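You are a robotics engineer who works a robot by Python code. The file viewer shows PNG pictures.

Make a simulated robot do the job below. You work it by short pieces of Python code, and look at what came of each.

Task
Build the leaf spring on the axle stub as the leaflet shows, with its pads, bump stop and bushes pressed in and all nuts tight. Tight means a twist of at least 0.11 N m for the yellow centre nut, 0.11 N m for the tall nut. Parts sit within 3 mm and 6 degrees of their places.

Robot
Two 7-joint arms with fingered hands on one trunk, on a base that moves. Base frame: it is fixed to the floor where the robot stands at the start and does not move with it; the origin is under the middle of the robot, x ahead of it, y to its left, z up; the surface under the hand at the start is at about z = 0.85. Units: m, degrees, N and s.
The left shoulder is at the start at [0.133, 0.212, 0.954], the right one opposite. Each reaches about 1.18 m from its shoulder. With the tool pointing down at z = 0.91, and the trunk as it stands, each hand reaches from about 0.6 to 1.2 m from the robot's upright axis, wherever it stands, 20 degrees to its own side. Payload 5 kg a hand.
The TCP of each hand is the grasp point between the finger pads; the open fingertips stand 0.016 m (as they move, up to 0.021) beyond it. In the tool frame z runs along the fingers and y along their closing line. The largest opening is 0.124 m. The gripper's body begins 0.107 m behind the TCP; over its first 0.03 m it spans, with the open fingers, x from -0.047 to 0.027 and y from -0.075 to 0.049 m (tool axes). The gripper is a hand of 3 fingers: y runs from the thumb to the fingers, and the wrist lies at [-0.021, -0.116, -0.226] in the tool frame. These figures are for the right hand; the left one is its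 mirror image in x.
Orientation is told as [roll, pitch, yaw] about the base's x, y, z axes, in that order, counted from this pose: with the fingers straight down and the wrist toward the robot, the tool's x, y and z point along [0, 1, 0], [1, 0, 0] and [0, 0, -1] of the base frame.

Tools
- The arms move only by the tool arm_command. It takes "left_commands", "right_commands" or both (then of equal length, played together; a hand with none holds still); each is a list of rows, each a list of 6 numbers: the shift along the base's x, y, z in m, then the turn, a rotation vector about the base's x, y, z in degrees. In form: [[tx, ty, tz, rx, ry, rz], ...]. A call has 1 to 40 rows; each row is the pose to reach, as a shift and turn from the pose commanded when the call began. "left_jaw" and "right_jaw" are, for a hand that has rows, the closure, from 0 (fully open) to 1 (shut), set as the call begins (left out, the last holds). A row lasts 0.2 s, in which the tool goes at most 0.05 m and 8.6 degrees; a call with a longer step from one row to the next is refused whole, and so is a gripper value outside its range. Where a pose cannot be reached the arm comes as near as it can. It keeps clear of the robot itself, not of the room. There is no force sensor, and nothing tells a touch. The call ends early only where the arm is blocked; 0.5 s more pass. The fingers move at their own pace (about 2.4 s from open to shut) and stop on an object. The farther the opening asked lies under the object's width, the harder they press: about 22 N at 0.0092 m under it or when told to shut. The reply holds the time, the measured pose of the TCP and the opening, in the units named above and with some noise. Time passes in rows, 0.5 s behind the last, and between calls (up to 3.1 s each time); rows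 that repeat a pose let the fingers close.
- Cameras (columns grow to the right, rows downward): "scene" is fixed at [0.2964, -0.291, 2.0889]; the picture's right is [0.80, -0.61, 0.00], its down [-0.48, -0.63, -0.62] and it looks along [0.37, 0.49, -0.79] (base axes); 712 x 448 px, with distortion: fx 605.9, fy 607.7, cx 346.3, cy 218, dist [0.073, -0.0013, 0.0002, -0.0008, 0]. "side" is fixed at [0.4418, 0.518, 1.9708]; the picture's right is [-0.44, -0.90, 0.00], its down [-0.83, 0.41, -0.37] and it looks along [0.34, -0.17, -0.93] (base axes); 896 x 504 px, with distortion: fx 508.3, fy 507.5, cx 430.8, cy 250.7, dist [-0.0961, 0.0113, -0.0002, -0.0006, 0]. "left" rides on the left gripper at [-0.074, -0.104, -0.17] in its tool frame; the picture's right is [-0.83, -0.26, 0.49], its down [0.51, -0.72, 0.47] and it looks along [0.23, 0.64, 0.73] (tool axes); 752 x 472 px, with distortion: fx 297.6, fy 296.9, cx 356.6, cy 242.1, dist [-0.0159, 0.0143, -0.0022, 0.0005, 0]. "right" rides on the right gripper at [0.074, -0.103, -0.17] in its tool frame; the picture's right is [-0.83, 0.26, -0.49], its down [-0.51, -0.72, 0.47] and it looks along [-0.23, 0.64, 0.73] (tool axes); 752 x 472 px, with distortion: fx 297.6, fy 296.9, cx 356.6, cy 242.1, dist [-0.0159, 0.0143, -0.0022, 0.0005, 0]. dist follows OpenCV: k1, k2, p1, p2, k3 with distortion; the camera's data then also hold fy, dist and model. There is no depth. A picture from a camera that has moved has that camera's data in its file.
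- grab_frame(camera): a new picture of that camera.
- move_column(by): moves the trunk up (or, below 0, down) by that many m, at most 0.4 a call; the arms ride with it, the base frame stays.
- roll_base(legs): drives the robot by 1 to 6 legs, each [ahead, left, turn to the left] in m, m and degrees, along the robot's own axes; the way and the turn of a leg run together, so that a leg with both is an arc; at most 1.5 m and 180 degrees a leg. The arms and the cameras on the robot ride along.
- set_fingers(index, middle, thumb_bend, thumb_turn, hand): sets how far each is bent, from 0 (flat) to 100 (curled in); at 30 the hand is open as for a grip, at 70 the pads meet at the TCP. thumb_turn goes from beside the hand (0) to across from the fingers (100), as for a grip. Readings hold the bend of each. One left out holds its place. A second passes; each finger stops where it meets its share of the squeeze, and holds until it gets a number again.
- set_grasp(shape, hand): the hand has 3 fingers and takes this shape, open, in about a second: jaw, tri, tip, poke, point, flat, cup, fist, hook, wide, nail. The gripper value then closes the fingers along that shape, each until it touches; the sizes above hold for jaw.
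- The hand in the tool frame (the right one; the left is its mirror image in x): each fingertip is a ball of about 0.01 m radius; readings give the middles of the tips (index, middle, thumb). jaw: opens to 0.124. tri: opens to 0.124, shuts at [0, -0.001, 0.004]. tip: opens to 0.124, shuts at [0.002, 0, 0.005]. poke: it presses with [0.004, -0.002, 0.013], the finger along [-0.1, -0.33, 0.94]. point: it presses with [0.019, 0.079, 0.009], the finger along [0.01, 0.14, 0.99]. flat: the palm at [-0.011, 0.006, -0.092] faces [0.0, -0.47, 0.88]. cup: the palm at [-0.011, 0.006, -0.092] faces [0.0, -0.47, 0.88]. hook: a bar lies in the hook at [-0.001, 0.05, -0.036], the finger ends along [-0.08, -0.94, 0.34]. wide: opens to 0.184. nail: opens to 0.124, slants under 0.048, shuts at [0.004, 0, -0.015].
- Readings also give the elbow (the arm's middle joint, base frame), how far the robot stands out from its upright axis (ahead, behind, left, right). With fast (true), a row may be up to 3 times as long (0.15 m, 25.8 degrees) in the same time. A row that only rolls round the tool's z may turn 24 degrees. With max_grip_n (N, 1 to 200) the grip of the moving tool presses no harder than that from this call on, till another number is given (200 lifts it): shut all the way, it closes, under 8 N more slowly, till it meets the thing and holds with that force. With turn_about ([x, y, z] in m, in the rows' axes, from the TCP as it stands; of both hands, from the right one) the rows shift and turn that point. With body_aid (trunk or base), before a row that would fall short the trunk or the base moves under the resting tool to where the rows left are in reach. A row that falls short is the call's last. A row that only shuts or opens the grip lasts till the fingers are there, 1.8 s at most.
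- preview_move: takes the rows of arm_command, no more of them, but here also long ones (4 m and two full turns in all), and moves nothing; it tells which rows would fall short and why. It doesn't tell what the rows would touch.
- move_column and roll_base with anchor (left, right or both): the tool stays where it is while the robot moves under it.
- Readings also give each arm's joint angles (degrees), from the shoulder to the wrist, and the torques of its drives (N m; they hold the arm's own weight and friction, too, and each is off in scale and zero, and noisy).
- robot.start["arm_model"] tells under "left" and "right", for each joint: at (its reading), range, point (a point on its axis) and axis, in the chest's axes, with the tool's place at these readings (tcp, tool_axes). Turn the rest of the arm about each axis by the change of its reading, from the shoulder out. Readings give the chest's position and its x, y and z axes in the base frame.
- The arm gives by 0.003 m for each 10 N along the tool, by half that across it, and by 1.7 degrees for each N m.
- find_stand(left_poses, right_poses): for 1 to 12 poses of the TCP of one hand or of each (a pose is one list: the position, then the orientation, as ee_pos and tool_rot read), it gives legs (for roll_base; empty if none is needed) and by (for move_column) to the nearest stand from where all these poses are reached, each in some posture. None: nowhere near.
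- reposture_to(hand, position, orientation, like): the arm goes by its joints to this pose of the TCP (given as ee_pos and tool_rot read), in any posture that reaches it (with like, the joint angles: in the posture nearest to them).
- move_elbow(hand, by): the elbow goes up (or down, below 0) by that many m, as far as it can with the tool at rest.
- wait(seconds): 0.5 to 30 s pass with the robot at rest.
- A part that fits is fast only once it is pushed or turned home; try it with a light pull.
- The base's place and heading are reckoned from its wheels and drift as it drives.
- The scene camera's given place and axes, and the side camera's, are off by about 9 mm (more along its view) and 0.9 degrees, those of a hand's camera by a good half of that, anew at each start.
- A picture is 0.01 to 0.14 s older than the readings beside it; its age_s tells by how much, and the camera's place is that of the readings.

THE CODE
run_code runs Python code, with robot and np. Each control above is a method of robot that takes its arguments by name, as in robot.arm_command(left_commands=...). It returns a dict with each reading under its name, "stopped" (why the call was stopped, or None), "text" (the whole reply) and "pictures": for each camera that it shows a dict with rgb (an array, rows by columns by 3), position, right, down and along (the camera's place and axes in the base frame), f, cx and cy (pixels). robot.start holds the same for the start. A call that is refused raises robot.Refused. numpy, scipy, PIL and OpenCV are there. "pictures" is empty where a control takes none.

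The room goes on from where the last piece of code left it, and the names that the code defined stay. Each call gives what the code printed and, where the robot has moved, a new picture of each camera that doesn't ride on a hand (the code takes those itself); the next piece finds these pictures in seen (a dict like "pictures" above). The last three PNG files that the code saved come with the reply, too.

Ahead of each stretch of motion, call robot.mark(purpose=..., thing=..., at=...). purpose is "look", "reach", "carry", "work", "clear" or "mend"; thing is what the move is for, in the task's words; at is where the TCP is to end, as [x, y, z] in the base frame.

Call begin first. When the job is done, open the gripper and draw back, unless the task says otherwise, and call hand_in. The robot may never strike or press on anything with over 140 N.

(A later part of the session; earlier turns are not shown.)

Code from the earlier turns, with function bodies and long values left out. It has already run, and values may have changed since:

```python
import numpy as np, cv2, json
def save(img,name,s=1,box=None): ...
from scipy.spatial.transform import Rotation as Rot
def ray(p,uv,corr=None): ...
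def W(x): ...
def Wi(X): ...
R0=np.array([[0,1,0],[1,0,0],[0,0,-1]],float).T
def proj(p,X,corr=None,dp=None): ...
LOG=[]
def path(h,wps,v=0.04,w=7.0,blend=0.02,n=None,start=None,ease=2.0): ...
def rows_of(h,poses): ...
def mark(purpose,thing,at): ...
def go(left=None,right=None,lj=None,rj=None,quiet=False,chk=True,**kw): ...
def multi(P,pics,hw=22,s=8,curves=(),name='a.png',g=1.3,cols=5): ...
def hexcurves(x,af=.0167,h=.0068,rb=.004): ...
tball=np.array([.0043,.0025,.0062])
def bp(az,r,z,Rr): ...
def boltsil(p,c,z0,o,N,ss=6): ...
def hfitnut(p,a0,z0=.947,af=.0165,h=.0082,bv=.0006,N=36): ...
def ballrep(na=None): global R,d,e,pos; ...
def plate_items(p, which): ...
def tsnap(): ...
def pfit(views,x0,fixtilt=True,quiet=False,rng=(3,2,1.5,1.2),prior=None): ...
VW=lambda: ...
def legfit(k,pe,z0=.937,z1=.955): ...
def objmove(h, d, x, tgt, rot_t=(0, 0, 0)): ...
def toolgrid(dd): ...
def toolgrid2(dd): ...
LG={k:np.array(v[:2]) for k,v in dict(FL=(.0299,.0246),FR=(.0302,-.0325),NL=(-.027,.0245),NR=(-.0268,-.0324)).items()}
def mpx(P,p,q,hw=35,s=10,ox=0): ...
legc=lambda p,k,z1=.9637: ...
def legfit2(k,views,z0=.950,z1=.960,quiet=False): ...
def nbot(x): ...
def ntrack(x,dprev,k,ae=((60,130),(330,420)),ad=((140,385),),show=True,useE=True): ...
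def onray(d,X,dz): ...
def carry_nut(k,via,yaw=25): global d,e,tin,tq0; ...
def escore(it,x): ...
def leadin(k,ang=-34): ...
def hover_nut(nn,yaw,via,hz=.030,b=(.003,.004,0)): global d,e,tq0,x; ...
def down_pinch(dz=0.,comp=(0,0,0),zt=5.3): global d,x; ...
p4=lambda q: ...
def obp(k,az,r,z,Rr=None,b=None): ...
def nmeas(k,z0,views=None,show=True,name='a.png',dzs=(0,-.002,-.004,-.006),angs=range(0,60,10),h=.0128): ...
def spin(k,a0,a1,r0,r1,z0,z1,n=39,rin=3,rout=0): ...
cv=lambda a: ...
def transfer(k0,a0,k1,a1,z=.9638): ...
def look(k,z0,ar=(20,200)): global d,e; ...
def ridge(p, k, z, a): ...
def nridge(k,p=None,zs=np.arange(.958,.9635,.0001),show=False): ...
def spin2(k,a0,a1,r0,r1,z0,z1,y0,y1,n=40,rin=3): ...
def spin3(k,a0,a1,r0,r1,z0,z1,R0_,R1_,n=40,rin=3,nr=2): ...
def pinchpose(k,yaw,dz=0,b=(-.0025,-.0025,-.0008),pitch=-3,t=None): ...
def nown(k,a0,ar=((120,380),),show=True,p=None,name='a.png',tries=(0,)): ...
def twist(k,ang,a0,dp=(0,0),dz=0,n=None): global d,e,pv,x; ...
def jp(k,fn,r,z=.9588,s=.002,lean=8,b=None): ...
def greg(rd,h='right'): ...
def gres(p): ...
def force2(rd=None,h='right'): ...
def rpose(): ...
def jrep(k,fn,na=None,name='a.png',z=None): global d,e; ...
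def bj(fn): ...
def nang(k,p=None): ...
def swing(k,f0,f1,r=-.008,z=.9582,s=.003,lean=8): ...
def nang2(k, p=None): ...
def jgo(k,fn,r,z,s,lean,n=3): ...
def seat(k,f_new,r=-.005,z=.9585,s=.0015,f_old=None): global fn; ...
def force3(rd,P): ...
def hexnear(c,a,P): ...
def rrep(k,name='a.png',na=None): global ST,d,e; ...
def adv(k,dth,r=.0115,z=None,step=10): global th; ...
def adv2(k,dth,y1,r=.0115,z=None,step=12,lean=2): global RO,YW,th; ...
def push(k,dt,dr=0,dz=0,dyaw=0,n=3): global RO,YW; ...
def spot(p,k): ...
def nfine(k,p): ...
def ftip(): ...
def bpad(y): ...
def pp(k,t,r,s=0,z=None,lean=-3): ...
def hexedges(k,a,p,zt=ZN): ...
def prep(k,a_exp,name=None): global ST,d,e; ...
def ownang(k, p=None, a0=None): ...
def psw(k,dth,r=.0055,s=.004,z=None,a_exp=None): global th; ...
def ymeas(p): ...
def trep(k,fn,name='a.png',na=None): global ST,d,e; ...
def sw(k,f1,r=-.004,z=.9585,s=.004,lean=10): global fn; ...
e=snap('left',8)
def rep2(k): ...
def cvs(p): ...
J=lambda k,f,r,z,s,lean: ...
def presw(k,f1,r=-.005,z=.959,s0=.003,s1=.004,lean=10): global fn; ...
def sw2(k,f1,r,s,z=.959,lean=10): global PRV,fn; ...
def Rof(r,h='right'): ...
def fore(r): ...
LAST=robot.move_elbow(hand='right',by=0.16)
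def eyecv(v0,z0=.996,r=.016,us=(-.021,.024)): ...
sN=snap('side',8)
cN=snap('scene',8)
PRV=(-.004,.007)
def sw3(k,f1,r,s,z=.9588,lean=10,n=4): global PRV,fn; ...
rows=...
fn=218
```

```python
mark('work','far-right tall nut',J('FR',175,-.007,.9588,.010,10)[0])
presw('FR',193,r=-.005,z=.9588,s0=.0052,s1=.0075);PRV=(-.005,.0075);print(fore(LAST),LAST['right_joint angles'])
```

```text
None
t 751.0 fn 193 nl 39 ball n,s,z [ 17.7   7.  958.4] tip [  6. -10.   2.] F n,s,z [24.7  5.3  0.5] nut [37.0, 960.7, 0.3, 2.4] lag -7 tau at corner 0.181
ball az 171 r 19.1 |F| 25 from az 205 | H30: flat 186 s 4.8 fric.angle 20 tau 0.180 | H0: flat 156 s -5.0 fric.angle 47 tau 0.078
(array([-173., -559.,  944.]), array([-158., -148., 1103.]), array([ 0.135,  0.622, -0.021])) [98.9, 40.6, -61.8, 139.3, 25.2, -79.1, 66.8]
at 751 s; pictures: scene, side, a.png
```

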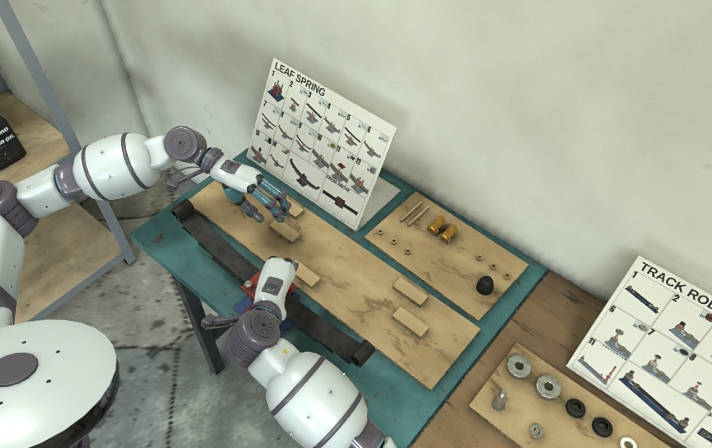

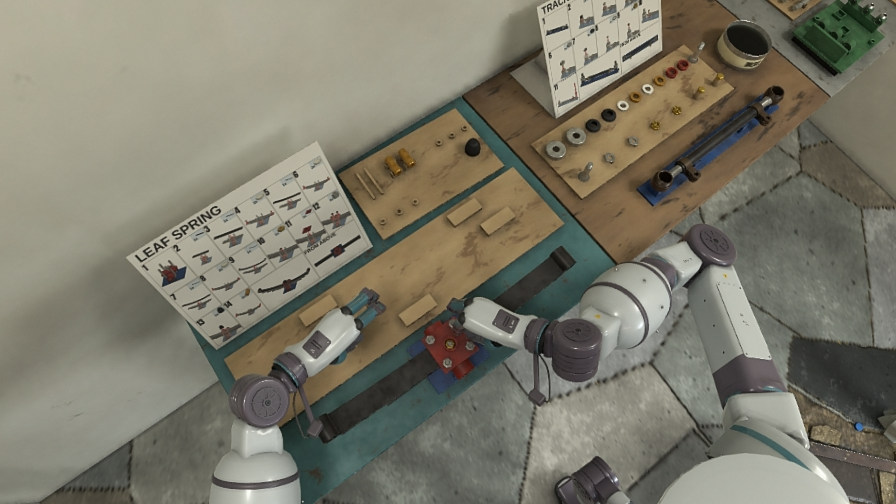

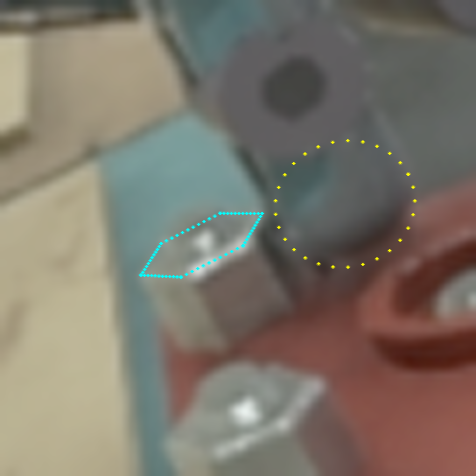

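```python
sw3('FR',177,-.007,.0088)
```

```text
None (array([-135., -501.,  932.]), array([-185.,  -93., 1104.]), array([ 0.124,  0.46 , -0.021])) [99.4, 31.9, -65.0, 139.4, 14.9, -100.1, 75.3]
t 752.3 fn 177 nl 24 ball n,s,z [ 17.9   6.2 959.1] tip [ 5. -7.  4.] F n,s,z [38.   9.6  2.4] nut [39.0, 960.7, 0.3, 1.1] lag 11 tau at corner 0.203
ball az 158 r 18.9 |F| 39 from az 191 | H30: flat 128 s -9.4 fric.angle 33 tau 0.203 | H0: flat 158 s 0.0 fric.angle 33 tau 0.176
at 752 s; pictures: scene, side, a.png
```

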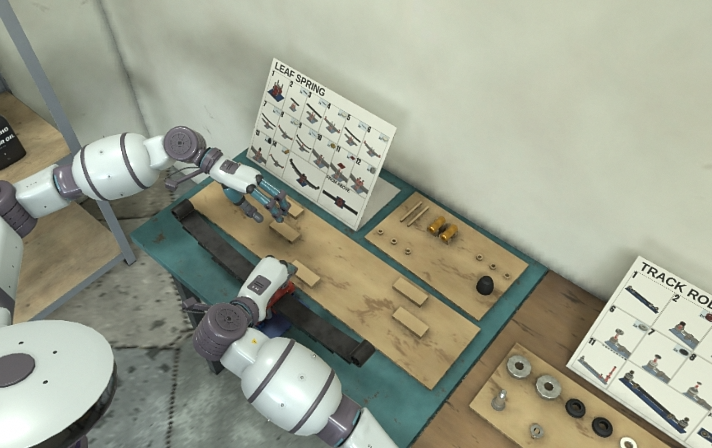

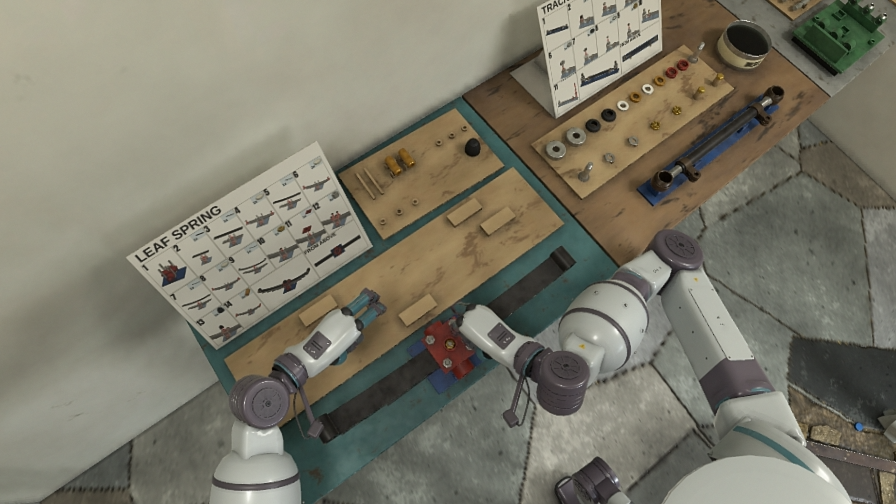

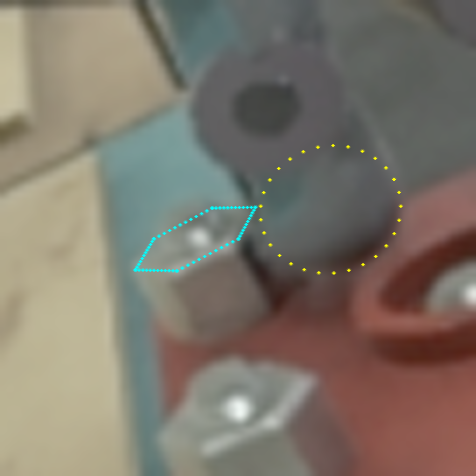

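```python
A=np.arange(0,60,2.)
print(np.round([max(ridge(e,'FR',z,a) for z in (.9603,.9605,.9607,.9609)) for a in A],1))
c=np.round(proj(e,W(np.r_[LG['FR'],.955]))).astype(int)
im=e['rgb'][c[1]-16:c[1]+16,c[0]-16:c[0]+16].astype(float);im=np.clip((im-50)/(170-50),0,1)*255
import cv2
o=cv2.resize(im.astype(np.uint8),None,fx=16,fy=16,interpolation=cv2.INTER_CUBIC)
ims=[o]
for a in (26,36):
    ims.append(multi(np.r_[LG['FR'],.955],[e],hw=16,s=16,g=1.9,curves=hexcurves(np.r_[LG['FR'],.9605,a,0,0],.0158,.013,.0045),name=None))
save(np.hstack(ims),'a.png')
```

```text
[0.9 0.9 0.9 0.8 0.8 0.8 0.8 0.8 0.9 0.9 0.9 0.9 0.9 0.9 0.9 0.9 0.8 1.  0.9 1.  1.  1.  1.  1.  1.  1.  1.  1.  1.  0.9]
at 752 s; pictures: a.png
```

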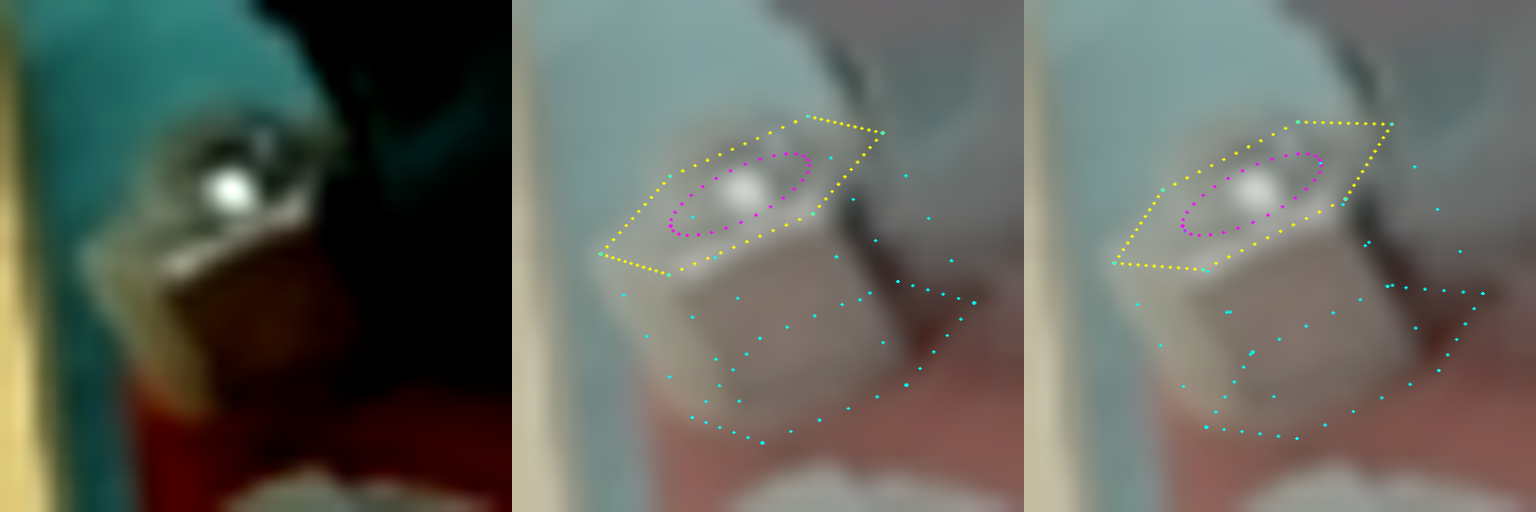

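```python
print('NR',nang2('NR'))
for f,r,s in [(236,.024,.004),(215,-.005,.007),(205,-.006,.008),(195,-.007,.009)]:
    a,b=J('NR',f,r,.9588,s,10)
    print(f,robot.preview_move(right_commands=rows_of('right',[(W(a),b)]))['text'].split('\n')[0])
def poserow(a,b): return [*map(float,W(a)),*map(float,np.degrees(Rot.from_matrix(b@R0.T).as_euler('xyz')))]
ps=[poserow(*J('NR',f,r,.9588,s,10)) for f,r,s in [(236,.024,.004),(215,-.005,.007),(195,-.007,.009),(196,.026,.008)]]
fs=robot.find_stand(right_poses=ps);print(fs['text'] if 'text' in fs else fs)
print([(r['clock'],r['chest position'],r['trunk travel left (down, up)']) for c,r in LOG[::40]])
```

```text
NR (np.float64(22.0), np.float64(960.9), np.float64(0.3), np.float64(2.1))
236 every row is in reach
215 every row is in reach
205 every row is in reach
195 right hand would fall short: row 1 (row 1: joint 4 at its end (1 is at the shoulder); short by 0.015 m and 4.0 degrees; the last pose is in reach with the trunk moved by 0.05 m; with body_aid the robot looks for a place from which the rows are in reach)
legs: [[-0.075, 0.0, 0.0]]
by: 0.0
[(8.2, [0.0864, 0.2432, 1.1194], [-0.297, 0.266]), (87.1, [0.0845, 0.2437, 1.1191], [-0.297, 0.266]), (154.6, [0.0855, 0.2415, 1.1205], [-0.297, 0.266]), (214.8, [0.0862, 0.2433, 1.1195], [-0.297, 0.266]), (289.7, [0.0858, 0.2425, 1.1194], [-0.297, 0.266]), (366.9, [0.0853, 0.2429, 1.1214], [-0.297, 0.266]), (460.1, [0.083, 0.2474, 1.1184], [-0.297, 0.266]), (540.3, [0.0846, 0.2436, 1.1193], [-0.297, 0.266]), (678.6, [0.086, 0.2432, 1.1183], [-0.297, 0.266]), (752.3, [0.084, 0.2411, 1.1159], [-0.291, 0.273])]
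at 752 s; pictures: scene, side
```

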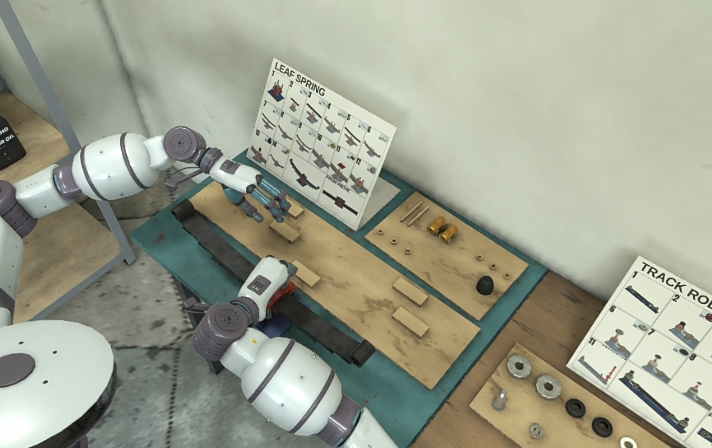

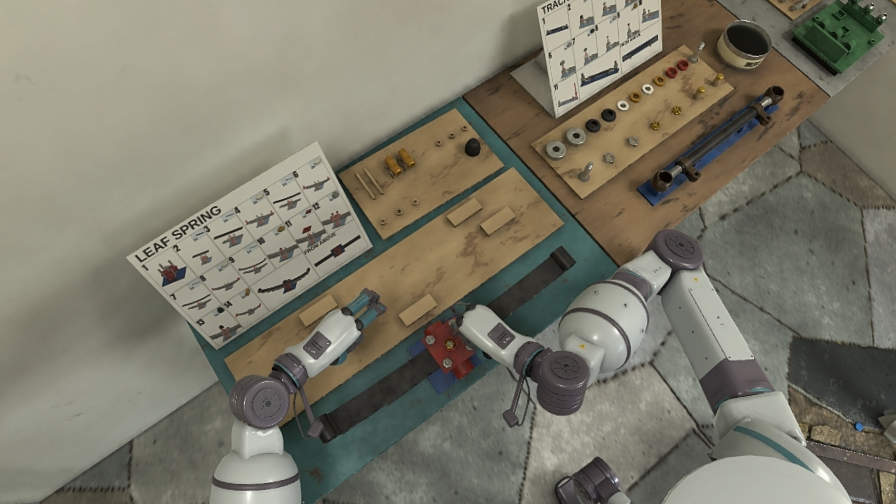

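```python
mark('reach','near-right tall nut',J('NR',236,.0235,.9592,.005,10)[0])
rows=path('right',[J('FR',179,.012,.9595,.006,10),J('FR',184,.025,.964,.004,10)],n=6,ease=1,blend=0)
rows+=path('right',[J('FR',194,.026,.981,.004,10),J('NR',230,.020,.982,.004,10),J('NR',236,.024,.972,.005,10),J('NR',236,.0235,.9592,.005,10)],n=12,ease=1.5,blend=.008,w=8,start=rows[-1])
for a,b in rows: print(np.round(Wi(a+b@tball)*1000), end=' ')
go(right=rows,quiet=True);fn=236;print(LAST['stopped'],fore(LAST),LAST['right_joint angles'])
trep('NR',fn);rep2('NR');print('FR',nang2('FR'))
```

```text
[ 36. -22. 960.] [ 26. -23. 961.] [ 19. -24. 961.] [ 15. -26. 963.] [ 10. -27. 964.] [  8. -28. 965.] [  8. -28. 968.] [  7. -31. 977.] [  4. -33. 982.] [ -2. -34. 982.] [ -9. -35. 982.] [-16. -36. 983.] [-22. -38. 983.] [-29. -39. 983.] [-36. -41. 983.] [-41. -43. 980.] [-42. -46. 969.] [-42. -46. 960.] None (array([-262., -662.,  996.]), array([ -97., -264., 1103.]), array([ 0.116,  0.953, -0.021])) [99.9, 57.7, -60.8, 134.1, 78.8, -37.8, 13.1]
t 756.4 fn 236 nl 8 ball n,s,z [ 24.2   3.1 960.3] tip [2. 3. 8.] F n,s,z [ 1.2  0.5 -0.3] nut [26.0, 960.3, -0.3, 2.7] lag -1 tau at corner 0.010
ball az 229 r 24.4 |F| 1 from az 257 | H30: flat 235 s 2.7 fric.angle 22 tau 0.007 | H0: flat 205 s -9.8 fric.angle 32 tau 0.005
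FR (np.float64(34.0), np.float64(960.5), np.float64(-0.0), np.float64(1.5))
at 756 s; pictures: scene, side, a.png
```

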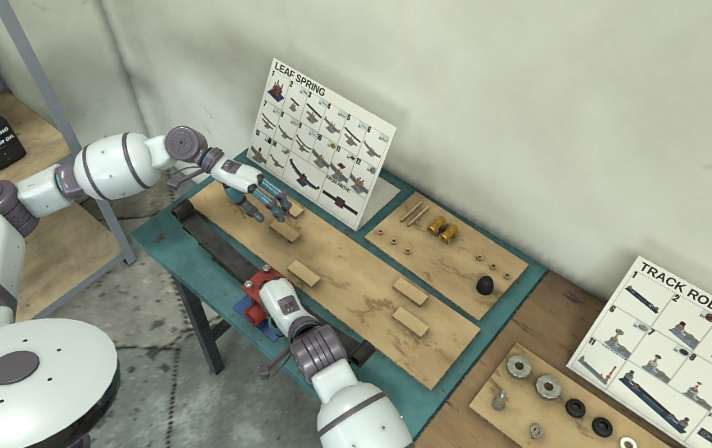

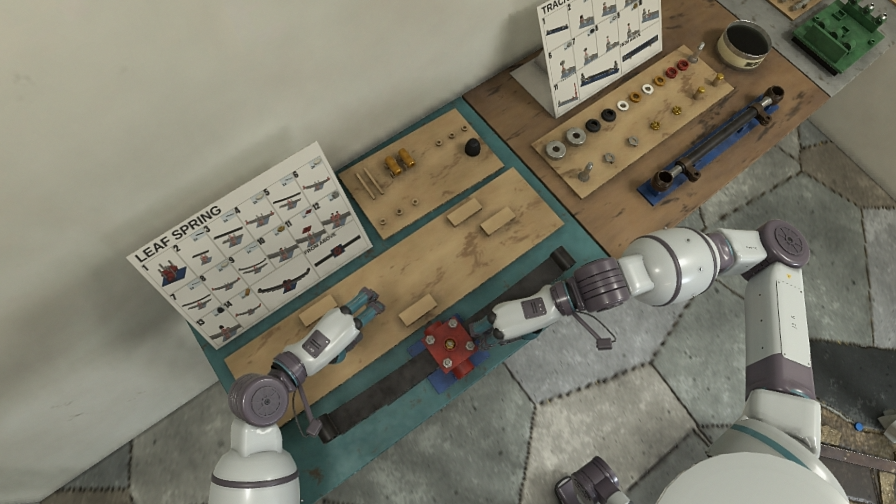

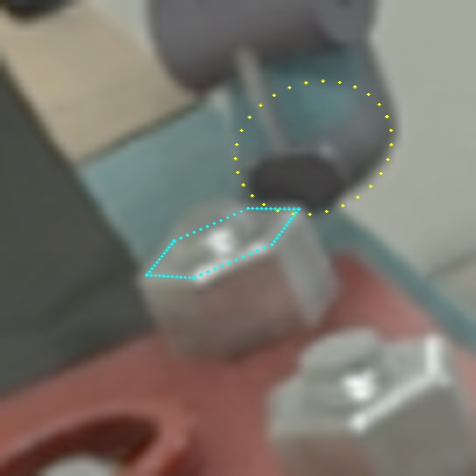

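```python
def zoomnut(k,angs,p=None,name=None):
    p=p or e
    c=np.round(proj(p,W(np.r_[LG[k],.955]))).astype(int)
    im=p['rgb'][c[1]-18:c[1]+18,c[0]-18:c[0]+18].astype(float);im=np.clip((im-30)/(170-30),0,1)*255
    ims=[cv2.resize(im.astype(np.uint8),None,fx=12,fy=12,interpolation=cv2.INTER_CUBIC)]
    for a in angs: ims.append(multi(np.r_[LG[k],.955],[p],hw=18,s=12,g=1.5,curves=hexcurves(np.r_[LG[k],.9605,a,0,0],.0158,.013,.0045)[:2],name=None))
    return np.hstack(ims)
save(np.vstack([zoomnut('FR',(24,34)),zoomnut('FL',(22,32))]),'a.png')
```

```text
at 756 s; pictures: a.png
```

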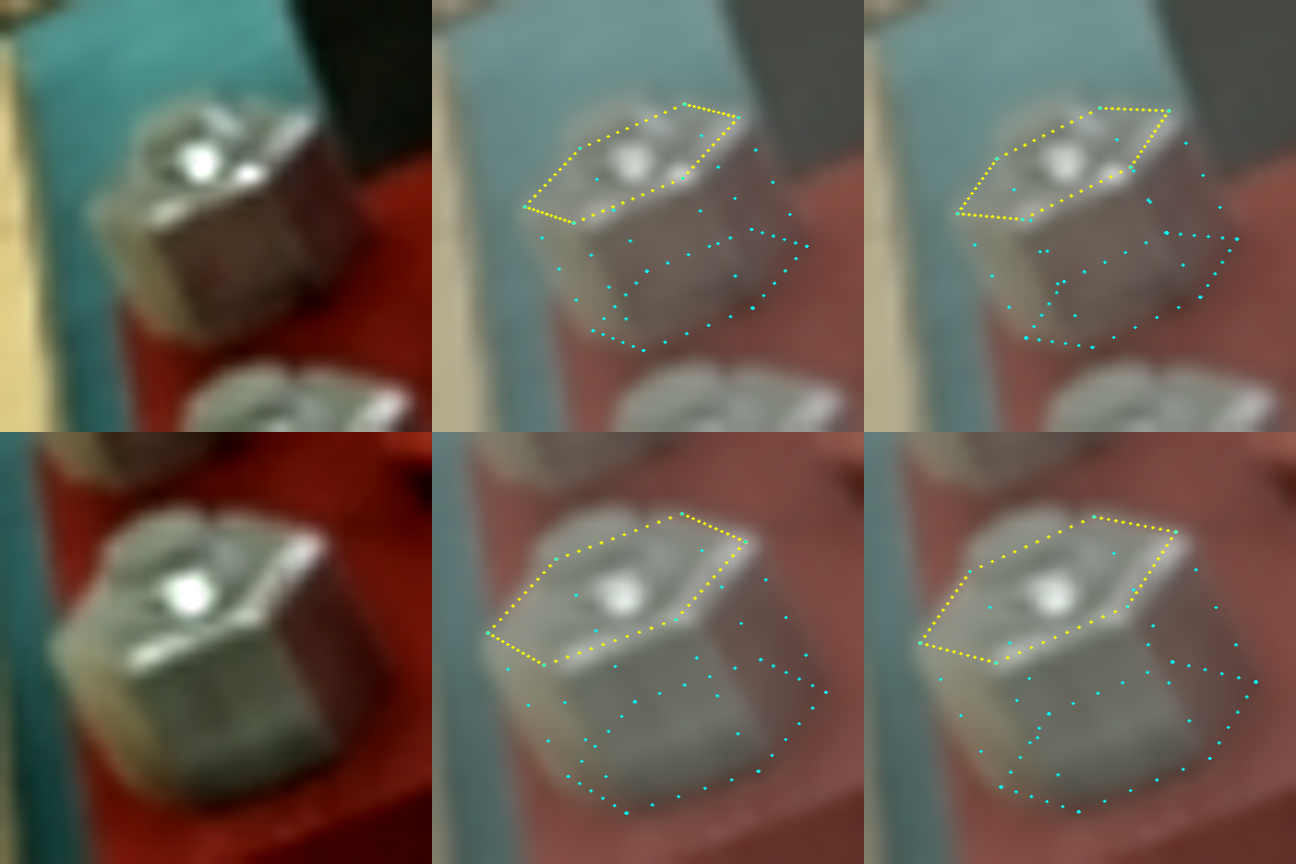

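```python
mark('work','near-right tall nut',J('NR',205,-.007,.9585,.009,10)[0])
presw('NR',217,r=-.0045,z=.9584,s0=.0055,s1=.0075);PRV=(-.0045,.0075);print(fore(LAST),LAST['right_joint angles'])
save(zoomnut('NR',(ST['a'],)),'b.png')
```

```text
None
t 758.9 fn 217 nl 26 ball n,s,z [ 17.    4.8 957.4] tip [ 5. -7.  3.] F n,s,z [28.2  6.7  2.9] nut [4.0, 960.7, -0.9, 1.6] lag -4 tau at corner 0.202
ball az 201 r 17.7 |F| 29 from az 230 | H30: flat 213 s 3.6 fric.angle 17 tau 0.170 | H0: flat 183 s -5.6 fric.angle 42 tau 0.082
(array([-227., -629.,  965.]), array([-153., -217., 1102.]), array([ 0.15 ,  0.82 , -0.021])) [97.4, 51.3, -59.0, 140.9, 45.3, -54.1, 48.0]
at 759 s; pictures: scene, side, a.png, b.png
```

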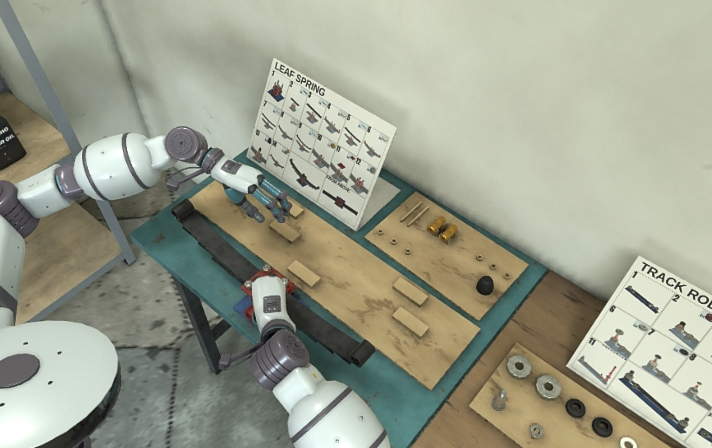

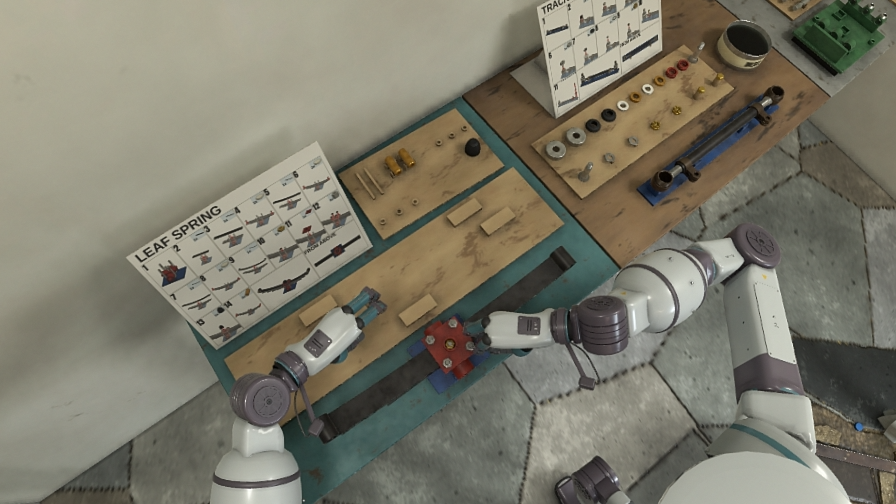

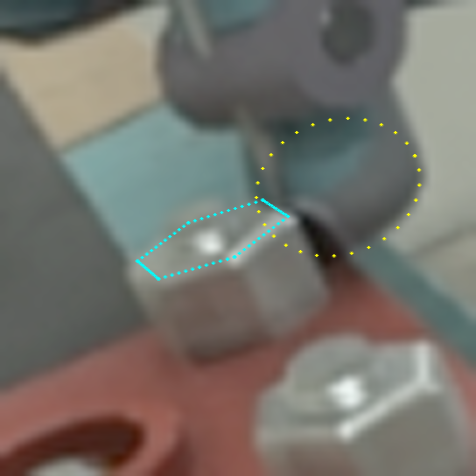

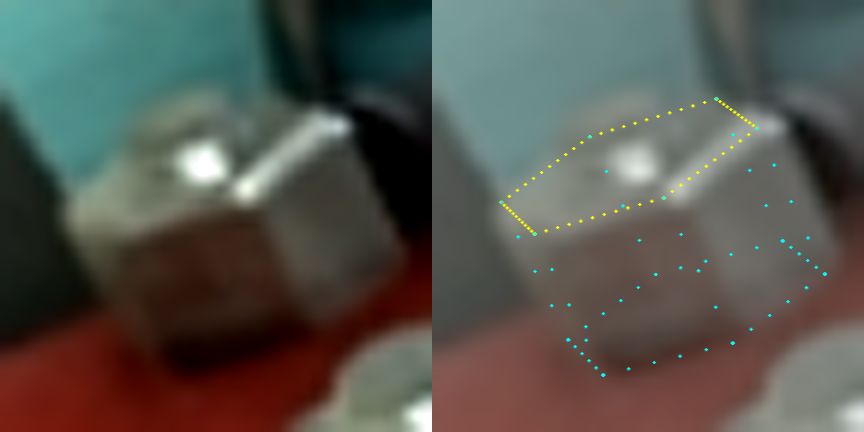

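```python
for f in (205,203,201,199):
    a,b=J('NR',f,-.007,.9586,.0098,10);print(f,robot.preview_move(right_commands=rows_of('right',[(W(a),b)]))['text'].split('\n')[0][:90])
sw3('NR',204,-.007,.0098,z=.9586);save(zoomnut('NR',(ST['a'],)),'b.png')
```

```text
205 every row is in reach
203 every row is in reach
201 right hand would fall short: row 1 (row 1: joint 4 at its end (1 is at the shoulder); shor
199 right hand would fall short: row 1 (row 1: joint 4 at its end (1 is at the shoulder); shor
None (array([-201., -593.,  938.]), array([-192., -185., 1102.]), array([ 0.167,  0.698, -0.021])) [96.0, 45.6, -58.7, 144.8, 32.1, -71.0, 60.7]
t 760.2 fn 204 nl 24 ball n,s,z [ 16.4   4.8 957.7] tip [ 5. -7.  3.] F n,s,z [35.7 10.1  2.8] nut [54.0, 960.9, -0.9, 1.6] lag -1 tau at corner 0.256
ball az 188 r 17.1 |F| 37 from az 220 | H30: flat 203 s 4.6 fric.angle 17 tau 0.250 | H0: flat 173 s -4.3 fric.angle 47 tau 0.113
at 760 s; pictures: scene, side, a.png, b.png
```

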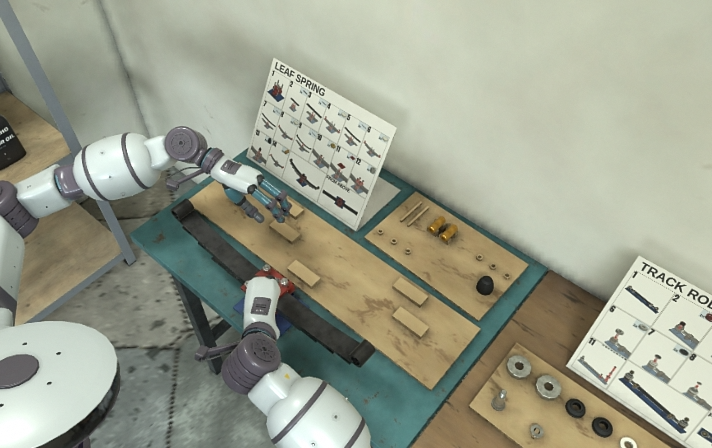

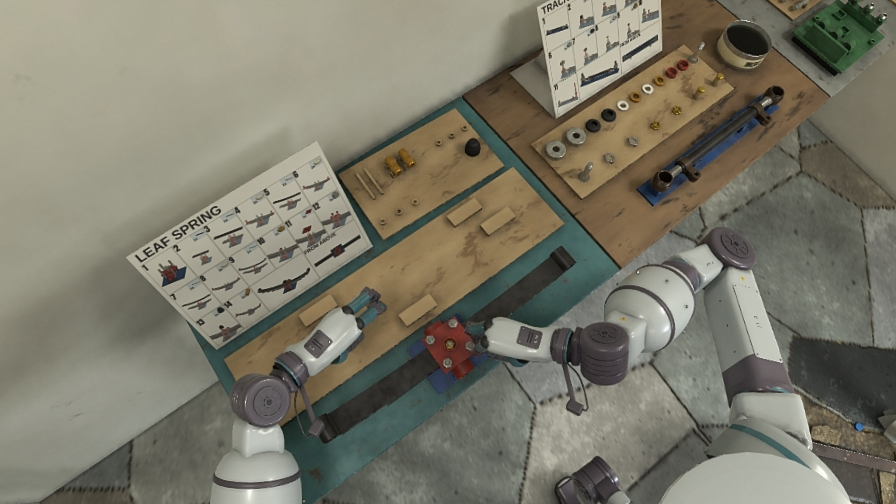

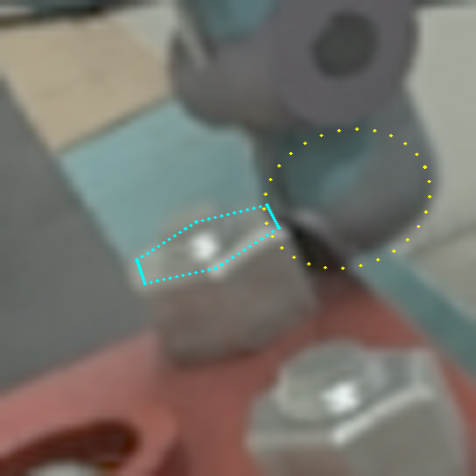

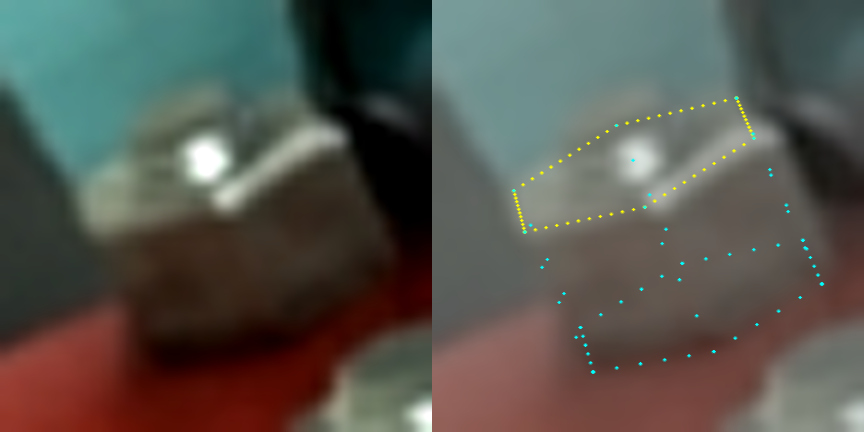

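```python
sw3('NR',204,-.0078,.013,z=.9586,n=4);save(zoomnut('NR',(ST['a'],)),'b.png')
```

```text
None (array([-200., -591.,  941.]), array([-192., -183., 1102.]), array([ 0.167,  0.691, -0.021])) [96.1, 45.0, -58.8, 144.9, 31.9, -71.7, 60.9]
t 761.3 fn 204 nl 28 ball n,s,z [ 16.2   7.6 958.2] tip [ 5. -7.  3.] F n,s,z [37.5 13.   1.4] nut [56.0, 960.7, -0.3, 1.8] lag 1 tau at corner 0.279
ball az 179 r 17.9 |F| 40 from az 223 | H30: flat 205 s 7.9 fric.angle 40 tau 0.279 | H0: flat 175 s -1.2 fric.angle 48 tau 0.210
at 761 s; pictures: scene, side, a.png, b.png
```

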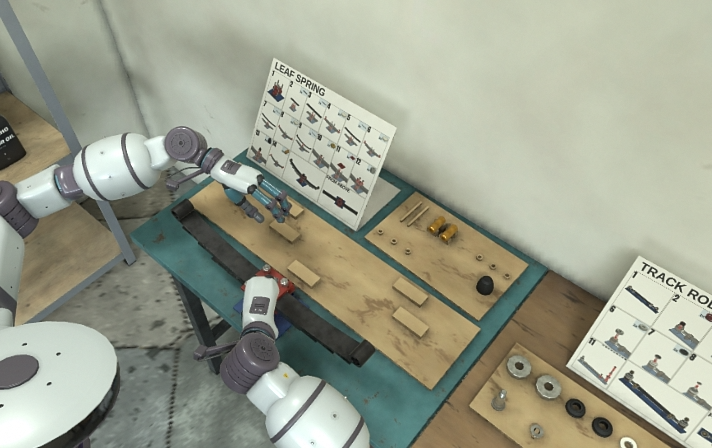

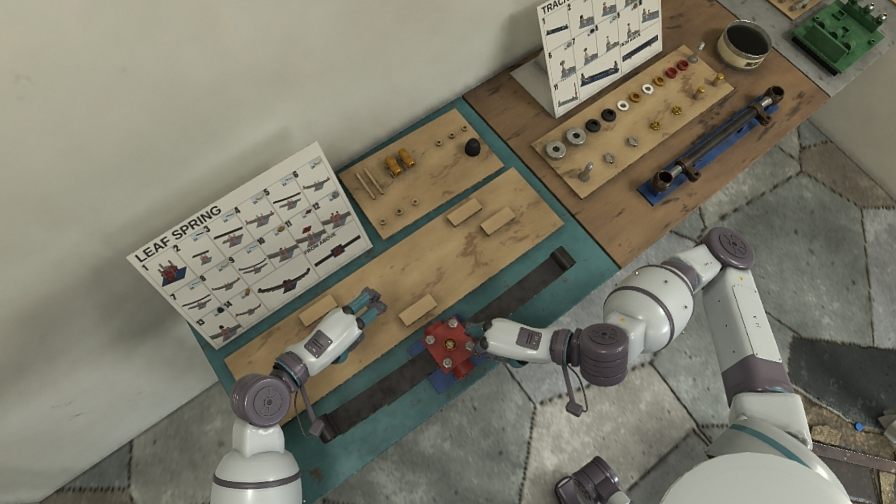

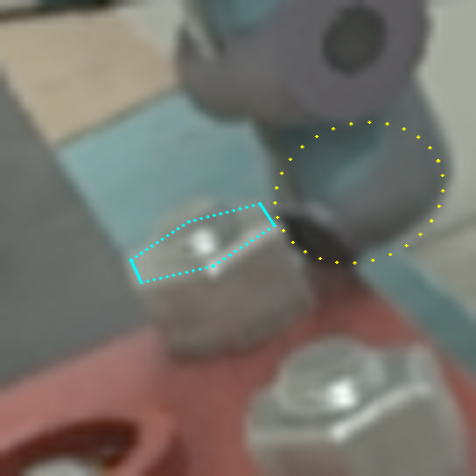

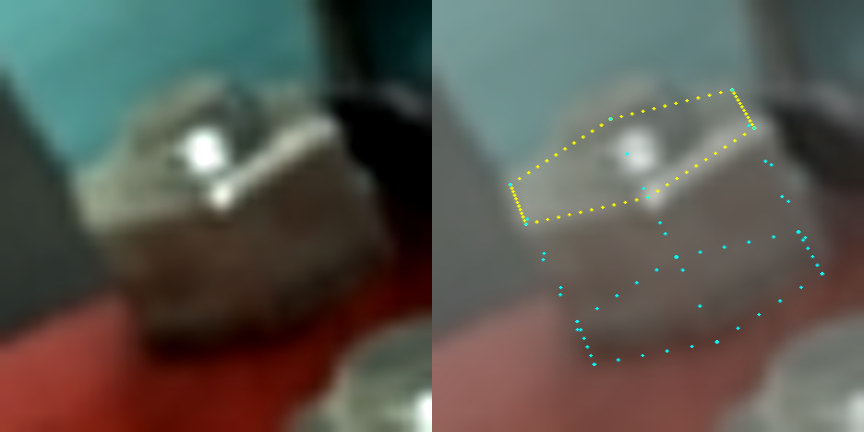

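```python
pics={k:v for k,v in globals().items() if isinstance(v,dict) and 'rgb' in v and v.get('cam') in('left','right') and k not in('d','e','p','e2','e_old')}
def best(P,n=10):
    o=[]
    for k,p in pics.items():
        c=proj(p,W(P));t=ray(p,(376,236))
        dv=W(P)-t[0]
        if dv@t[1]>0 and 25<c[0]<727 and 25<c[1]<447: o.append((round(np.linalg.norm(dv),3),k))
    return sorted(o)[:n]
bs=best(np.r_[.375,-.360,.875],14);print(bs)
multi(np.r_[.375,-.360,.875],[pics[k] for _,k in bs[:10]],hw=50,s=3,g=1.8,name='a.png')
bb=best(np.r_[.44,-.185,.876],14);print(bb)
multi(np.r_[.44,-.185,.876],[pics[k] for _,k in bb[:10]],hw=75,s=2,g=1.3,name='b.png')
```

```text
[(np.float64(0.211), 'dg0'), (np.float64(0.215), 'T4'), (np.float64(0.215), 'pb'), (np.float64(0.254), 'TN6'), (np.float64(0.271), 'T3'), (np.float64(0.287), 'TN5'), (np.float64(0.323), 'F12'), (np.float64(0.326), 'F11'), (np.float64(0.351), 'F8'), (np.float64(0.354), 'C6'), (np.float64(0.354), 'C7'), (np.float64(0.355), 'F2'), (np.float64(0.357), 'C4'), (np.float64(0.357), 'F10')]
[(np.float64(0.178), 'T8'), (np.float64(0.191), 'TN5'), (np.float64(0.196), 'T7'), (np.float64(0.211), 'T3'), (np.float64(0.228), 'dN1'), (np.float64(0.228), 'v'), (np.float64(0.243), 'd0'), (np.float64(0.247), 'dg0'), (np.float64(0.248), 'T2'), (np.float64(0.249), 'DP'), (np.float64(0.254), 'T4'), (np.float64(0.254), 'pb'), (np.float64(0.256), 'd2'), (np.float64(0.261), 'T1')]
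at 761 s; pictures: a.png, b.png
```

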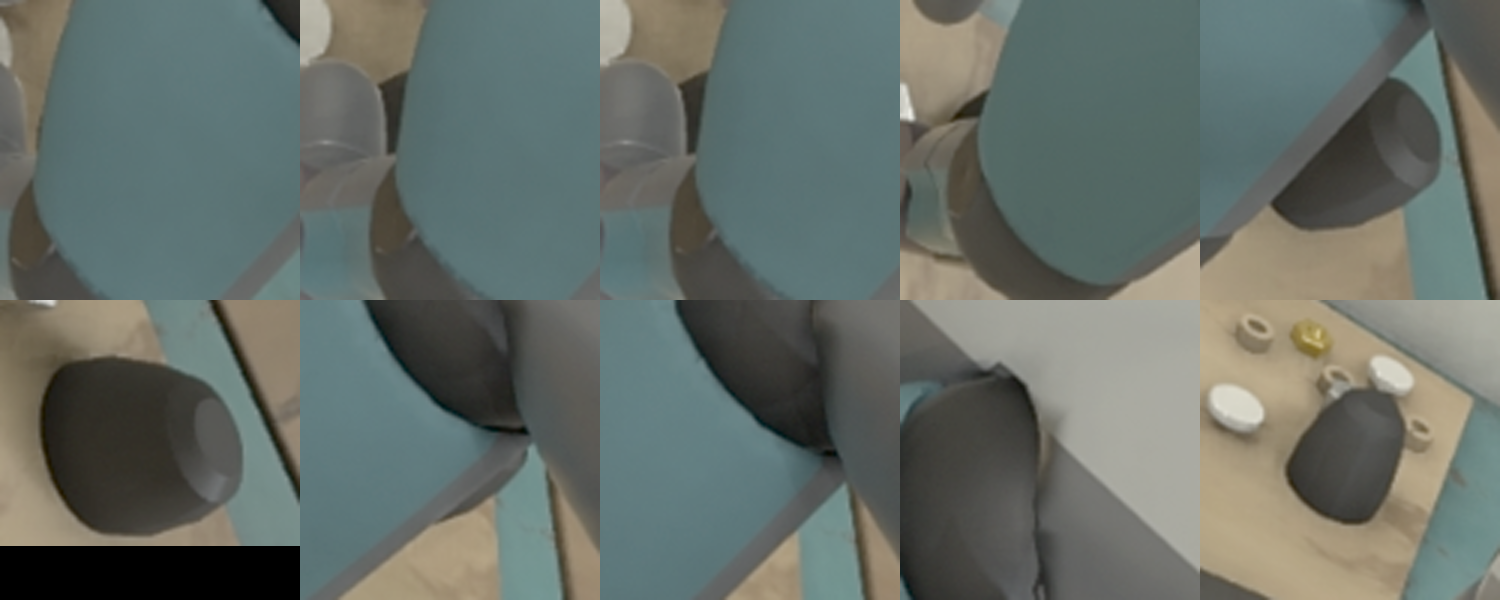

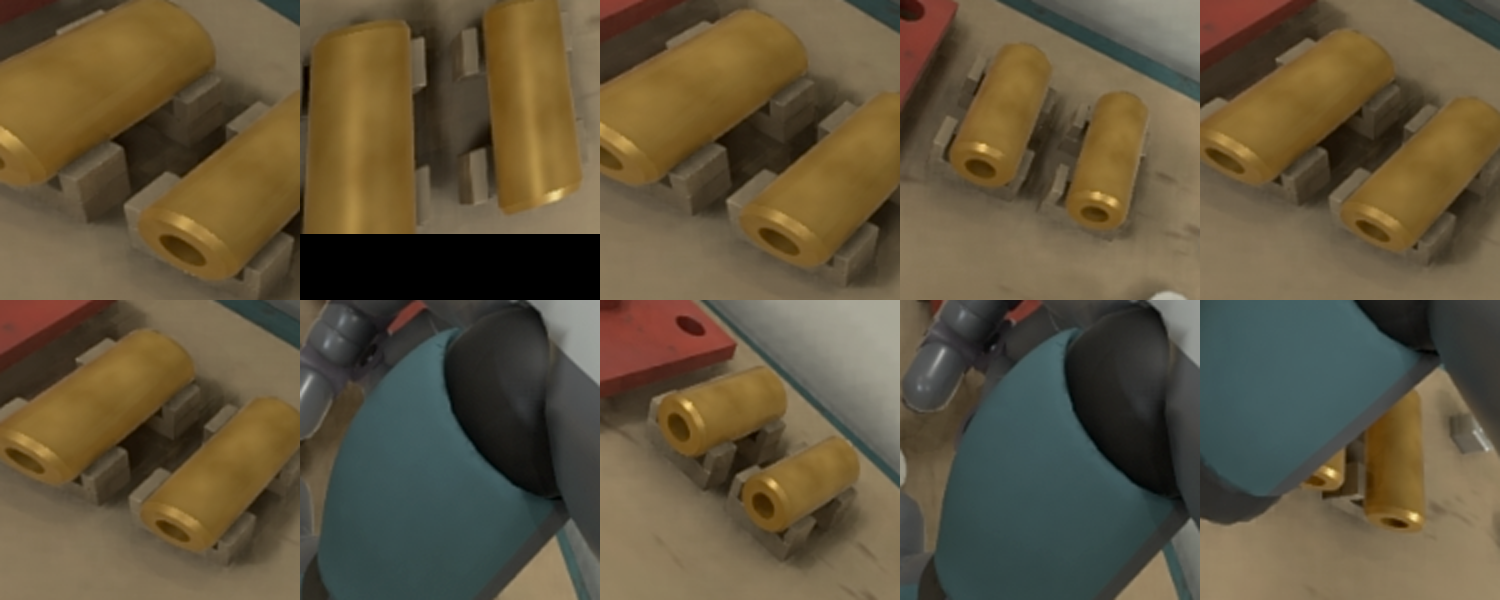

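```python
bs=best(np.r_[.375,-.360,.875],90)
def vis(k,P,lo=0,hi=75):
    p=pics[k];c=np.round(proj(p,W(P))).astype(int);px=p['rgb'][c[1]-2:c[1]+3,c[0]-2:c[0]+3].reshape(-1,3).mean(0)
    c2=np.round(proj(p,W(P+[-.035,0,-.019]))).astype(int);q=p['rgb'][min(c2[1],471),min(c2[0],751)].astype(float)
    return px.max()<hi and abs(px[0]-px[2])<12 and q[0]>q[2]+20
good=[k for _,k in bs if vis(k,np.r_[.375,-.360,.875])];print(good)
def elev(k,P): 
    t=Wi(ray(pics[k],(376,236))[0]);dv=t-P;return round(np.degrees(np.arctan2(dv[2],np.hypot(*dv[:2])))),round(np.degrees(np.arctan2(dv[1],dv[0]))),round(np.linalg.norm(dv),2)
print([(k,elev(k,np.r_[.375,-.360,.875])) for k in good])
multi(np.r_[.375,-.360,.875],[pics[k] for k in good[:15]],hw=36,s=4,g=2.0,name='a.png')
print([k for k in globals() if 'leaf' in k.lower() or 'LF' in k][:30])
```

```text
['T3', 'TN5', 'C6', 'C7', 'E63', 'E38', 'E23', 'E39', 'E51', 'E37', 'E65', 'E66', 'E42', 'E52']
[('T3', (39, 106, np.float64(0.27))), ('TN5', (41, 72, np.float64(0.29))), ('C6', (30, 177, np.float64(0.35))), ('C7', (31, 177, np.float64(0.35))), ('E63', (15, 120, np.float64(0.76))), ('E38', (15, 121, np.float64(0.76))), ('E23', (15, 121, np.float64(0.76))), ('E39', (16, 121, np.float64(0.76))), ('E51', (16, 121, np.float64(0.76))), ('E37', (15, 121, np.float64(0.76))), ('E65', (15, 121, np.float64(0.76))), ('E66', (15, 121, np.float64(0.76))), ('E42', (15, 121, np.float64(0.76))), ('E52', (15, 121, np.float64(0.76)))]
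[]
at 761 s; pictures: a.png
```

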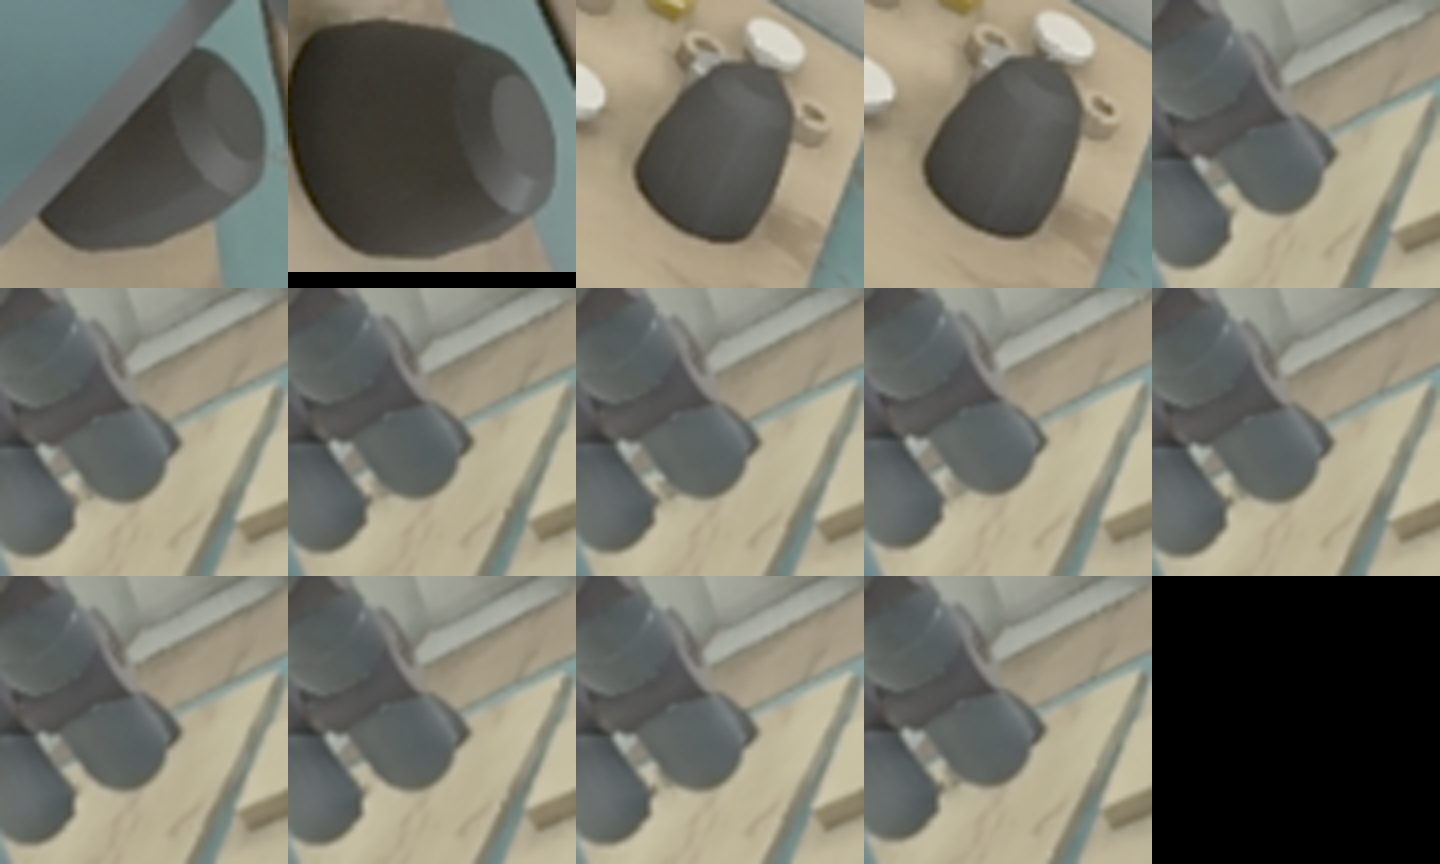

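```python
def lp(v,t): # t metres up the leaflet
    a=np.array([.313,0,.844]);b=np.array([.452,0,1.118]);dd=(b-a)/np.linalg.norm(b-a);return a+np.multiply.outer(t,dd)+np.multiply.outer(v,[0,1.,0])
def rect(p,v0,v1,t0,t1,res=.00025):
    V,T=np.meshgrid(np.arange(v1,v0,-res),np.arange(t1,t0,-res));uv=proj(p,W(lp(V.ravel(),T.ravel()))).reshape(V.shape+(2,)).astype(np.float32)
    return cv2.remap(p['rgb'].astype(np.uint8),uv[...,0],uv[...,1],cv2.INTER_CUBIC)
ims=[rect(cN,-.02,.44,0,.32,.0005),rect(sN,-.02,.44,0,.32,.0005)];save(np.hstack(ims),'a.png')
bl=best(lp(.32,.05),25);print(bl)
```

```text
[(np.float64(0.363), 'Le3'), (np.float64(0.427), 'E13'), (np.float64(0.428), 'e0_'), (np.float64(0.504), 'Pe0'), (np.float64(0.51), 'E1'), (np.float64(0.51), 'E2'), (np.float64(0.514), 'E3'), (np.float64(0.523), 'D9'), (np.float64(0.526), 'D3'), (np.float64(0.528), 'Pd0'), (np.float64(0.533), 'E7'), (np.float64(0.535), 'E12'), (np.float64(0.537), 'E9'), (np.float64(0.539), 'E14'), (np.float64(0.54), 'E6'), (np.float64(0.541), 'e0'), (np.float64(0.541), 'e1'), (np.float64(0.546), 'E4'), (np.float64(0.549), 'E8'), (np.float64(0.555), 'E5'), (np.float64(0.556), 'E10'), (np.float64(0.557), 'E11'), (np.float64(0.56), 'D45'), (np.float64(0.56), 'Pe1'), (np.float64(0.563), 'Ae')]
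at 761 s; pictures: a.png
```

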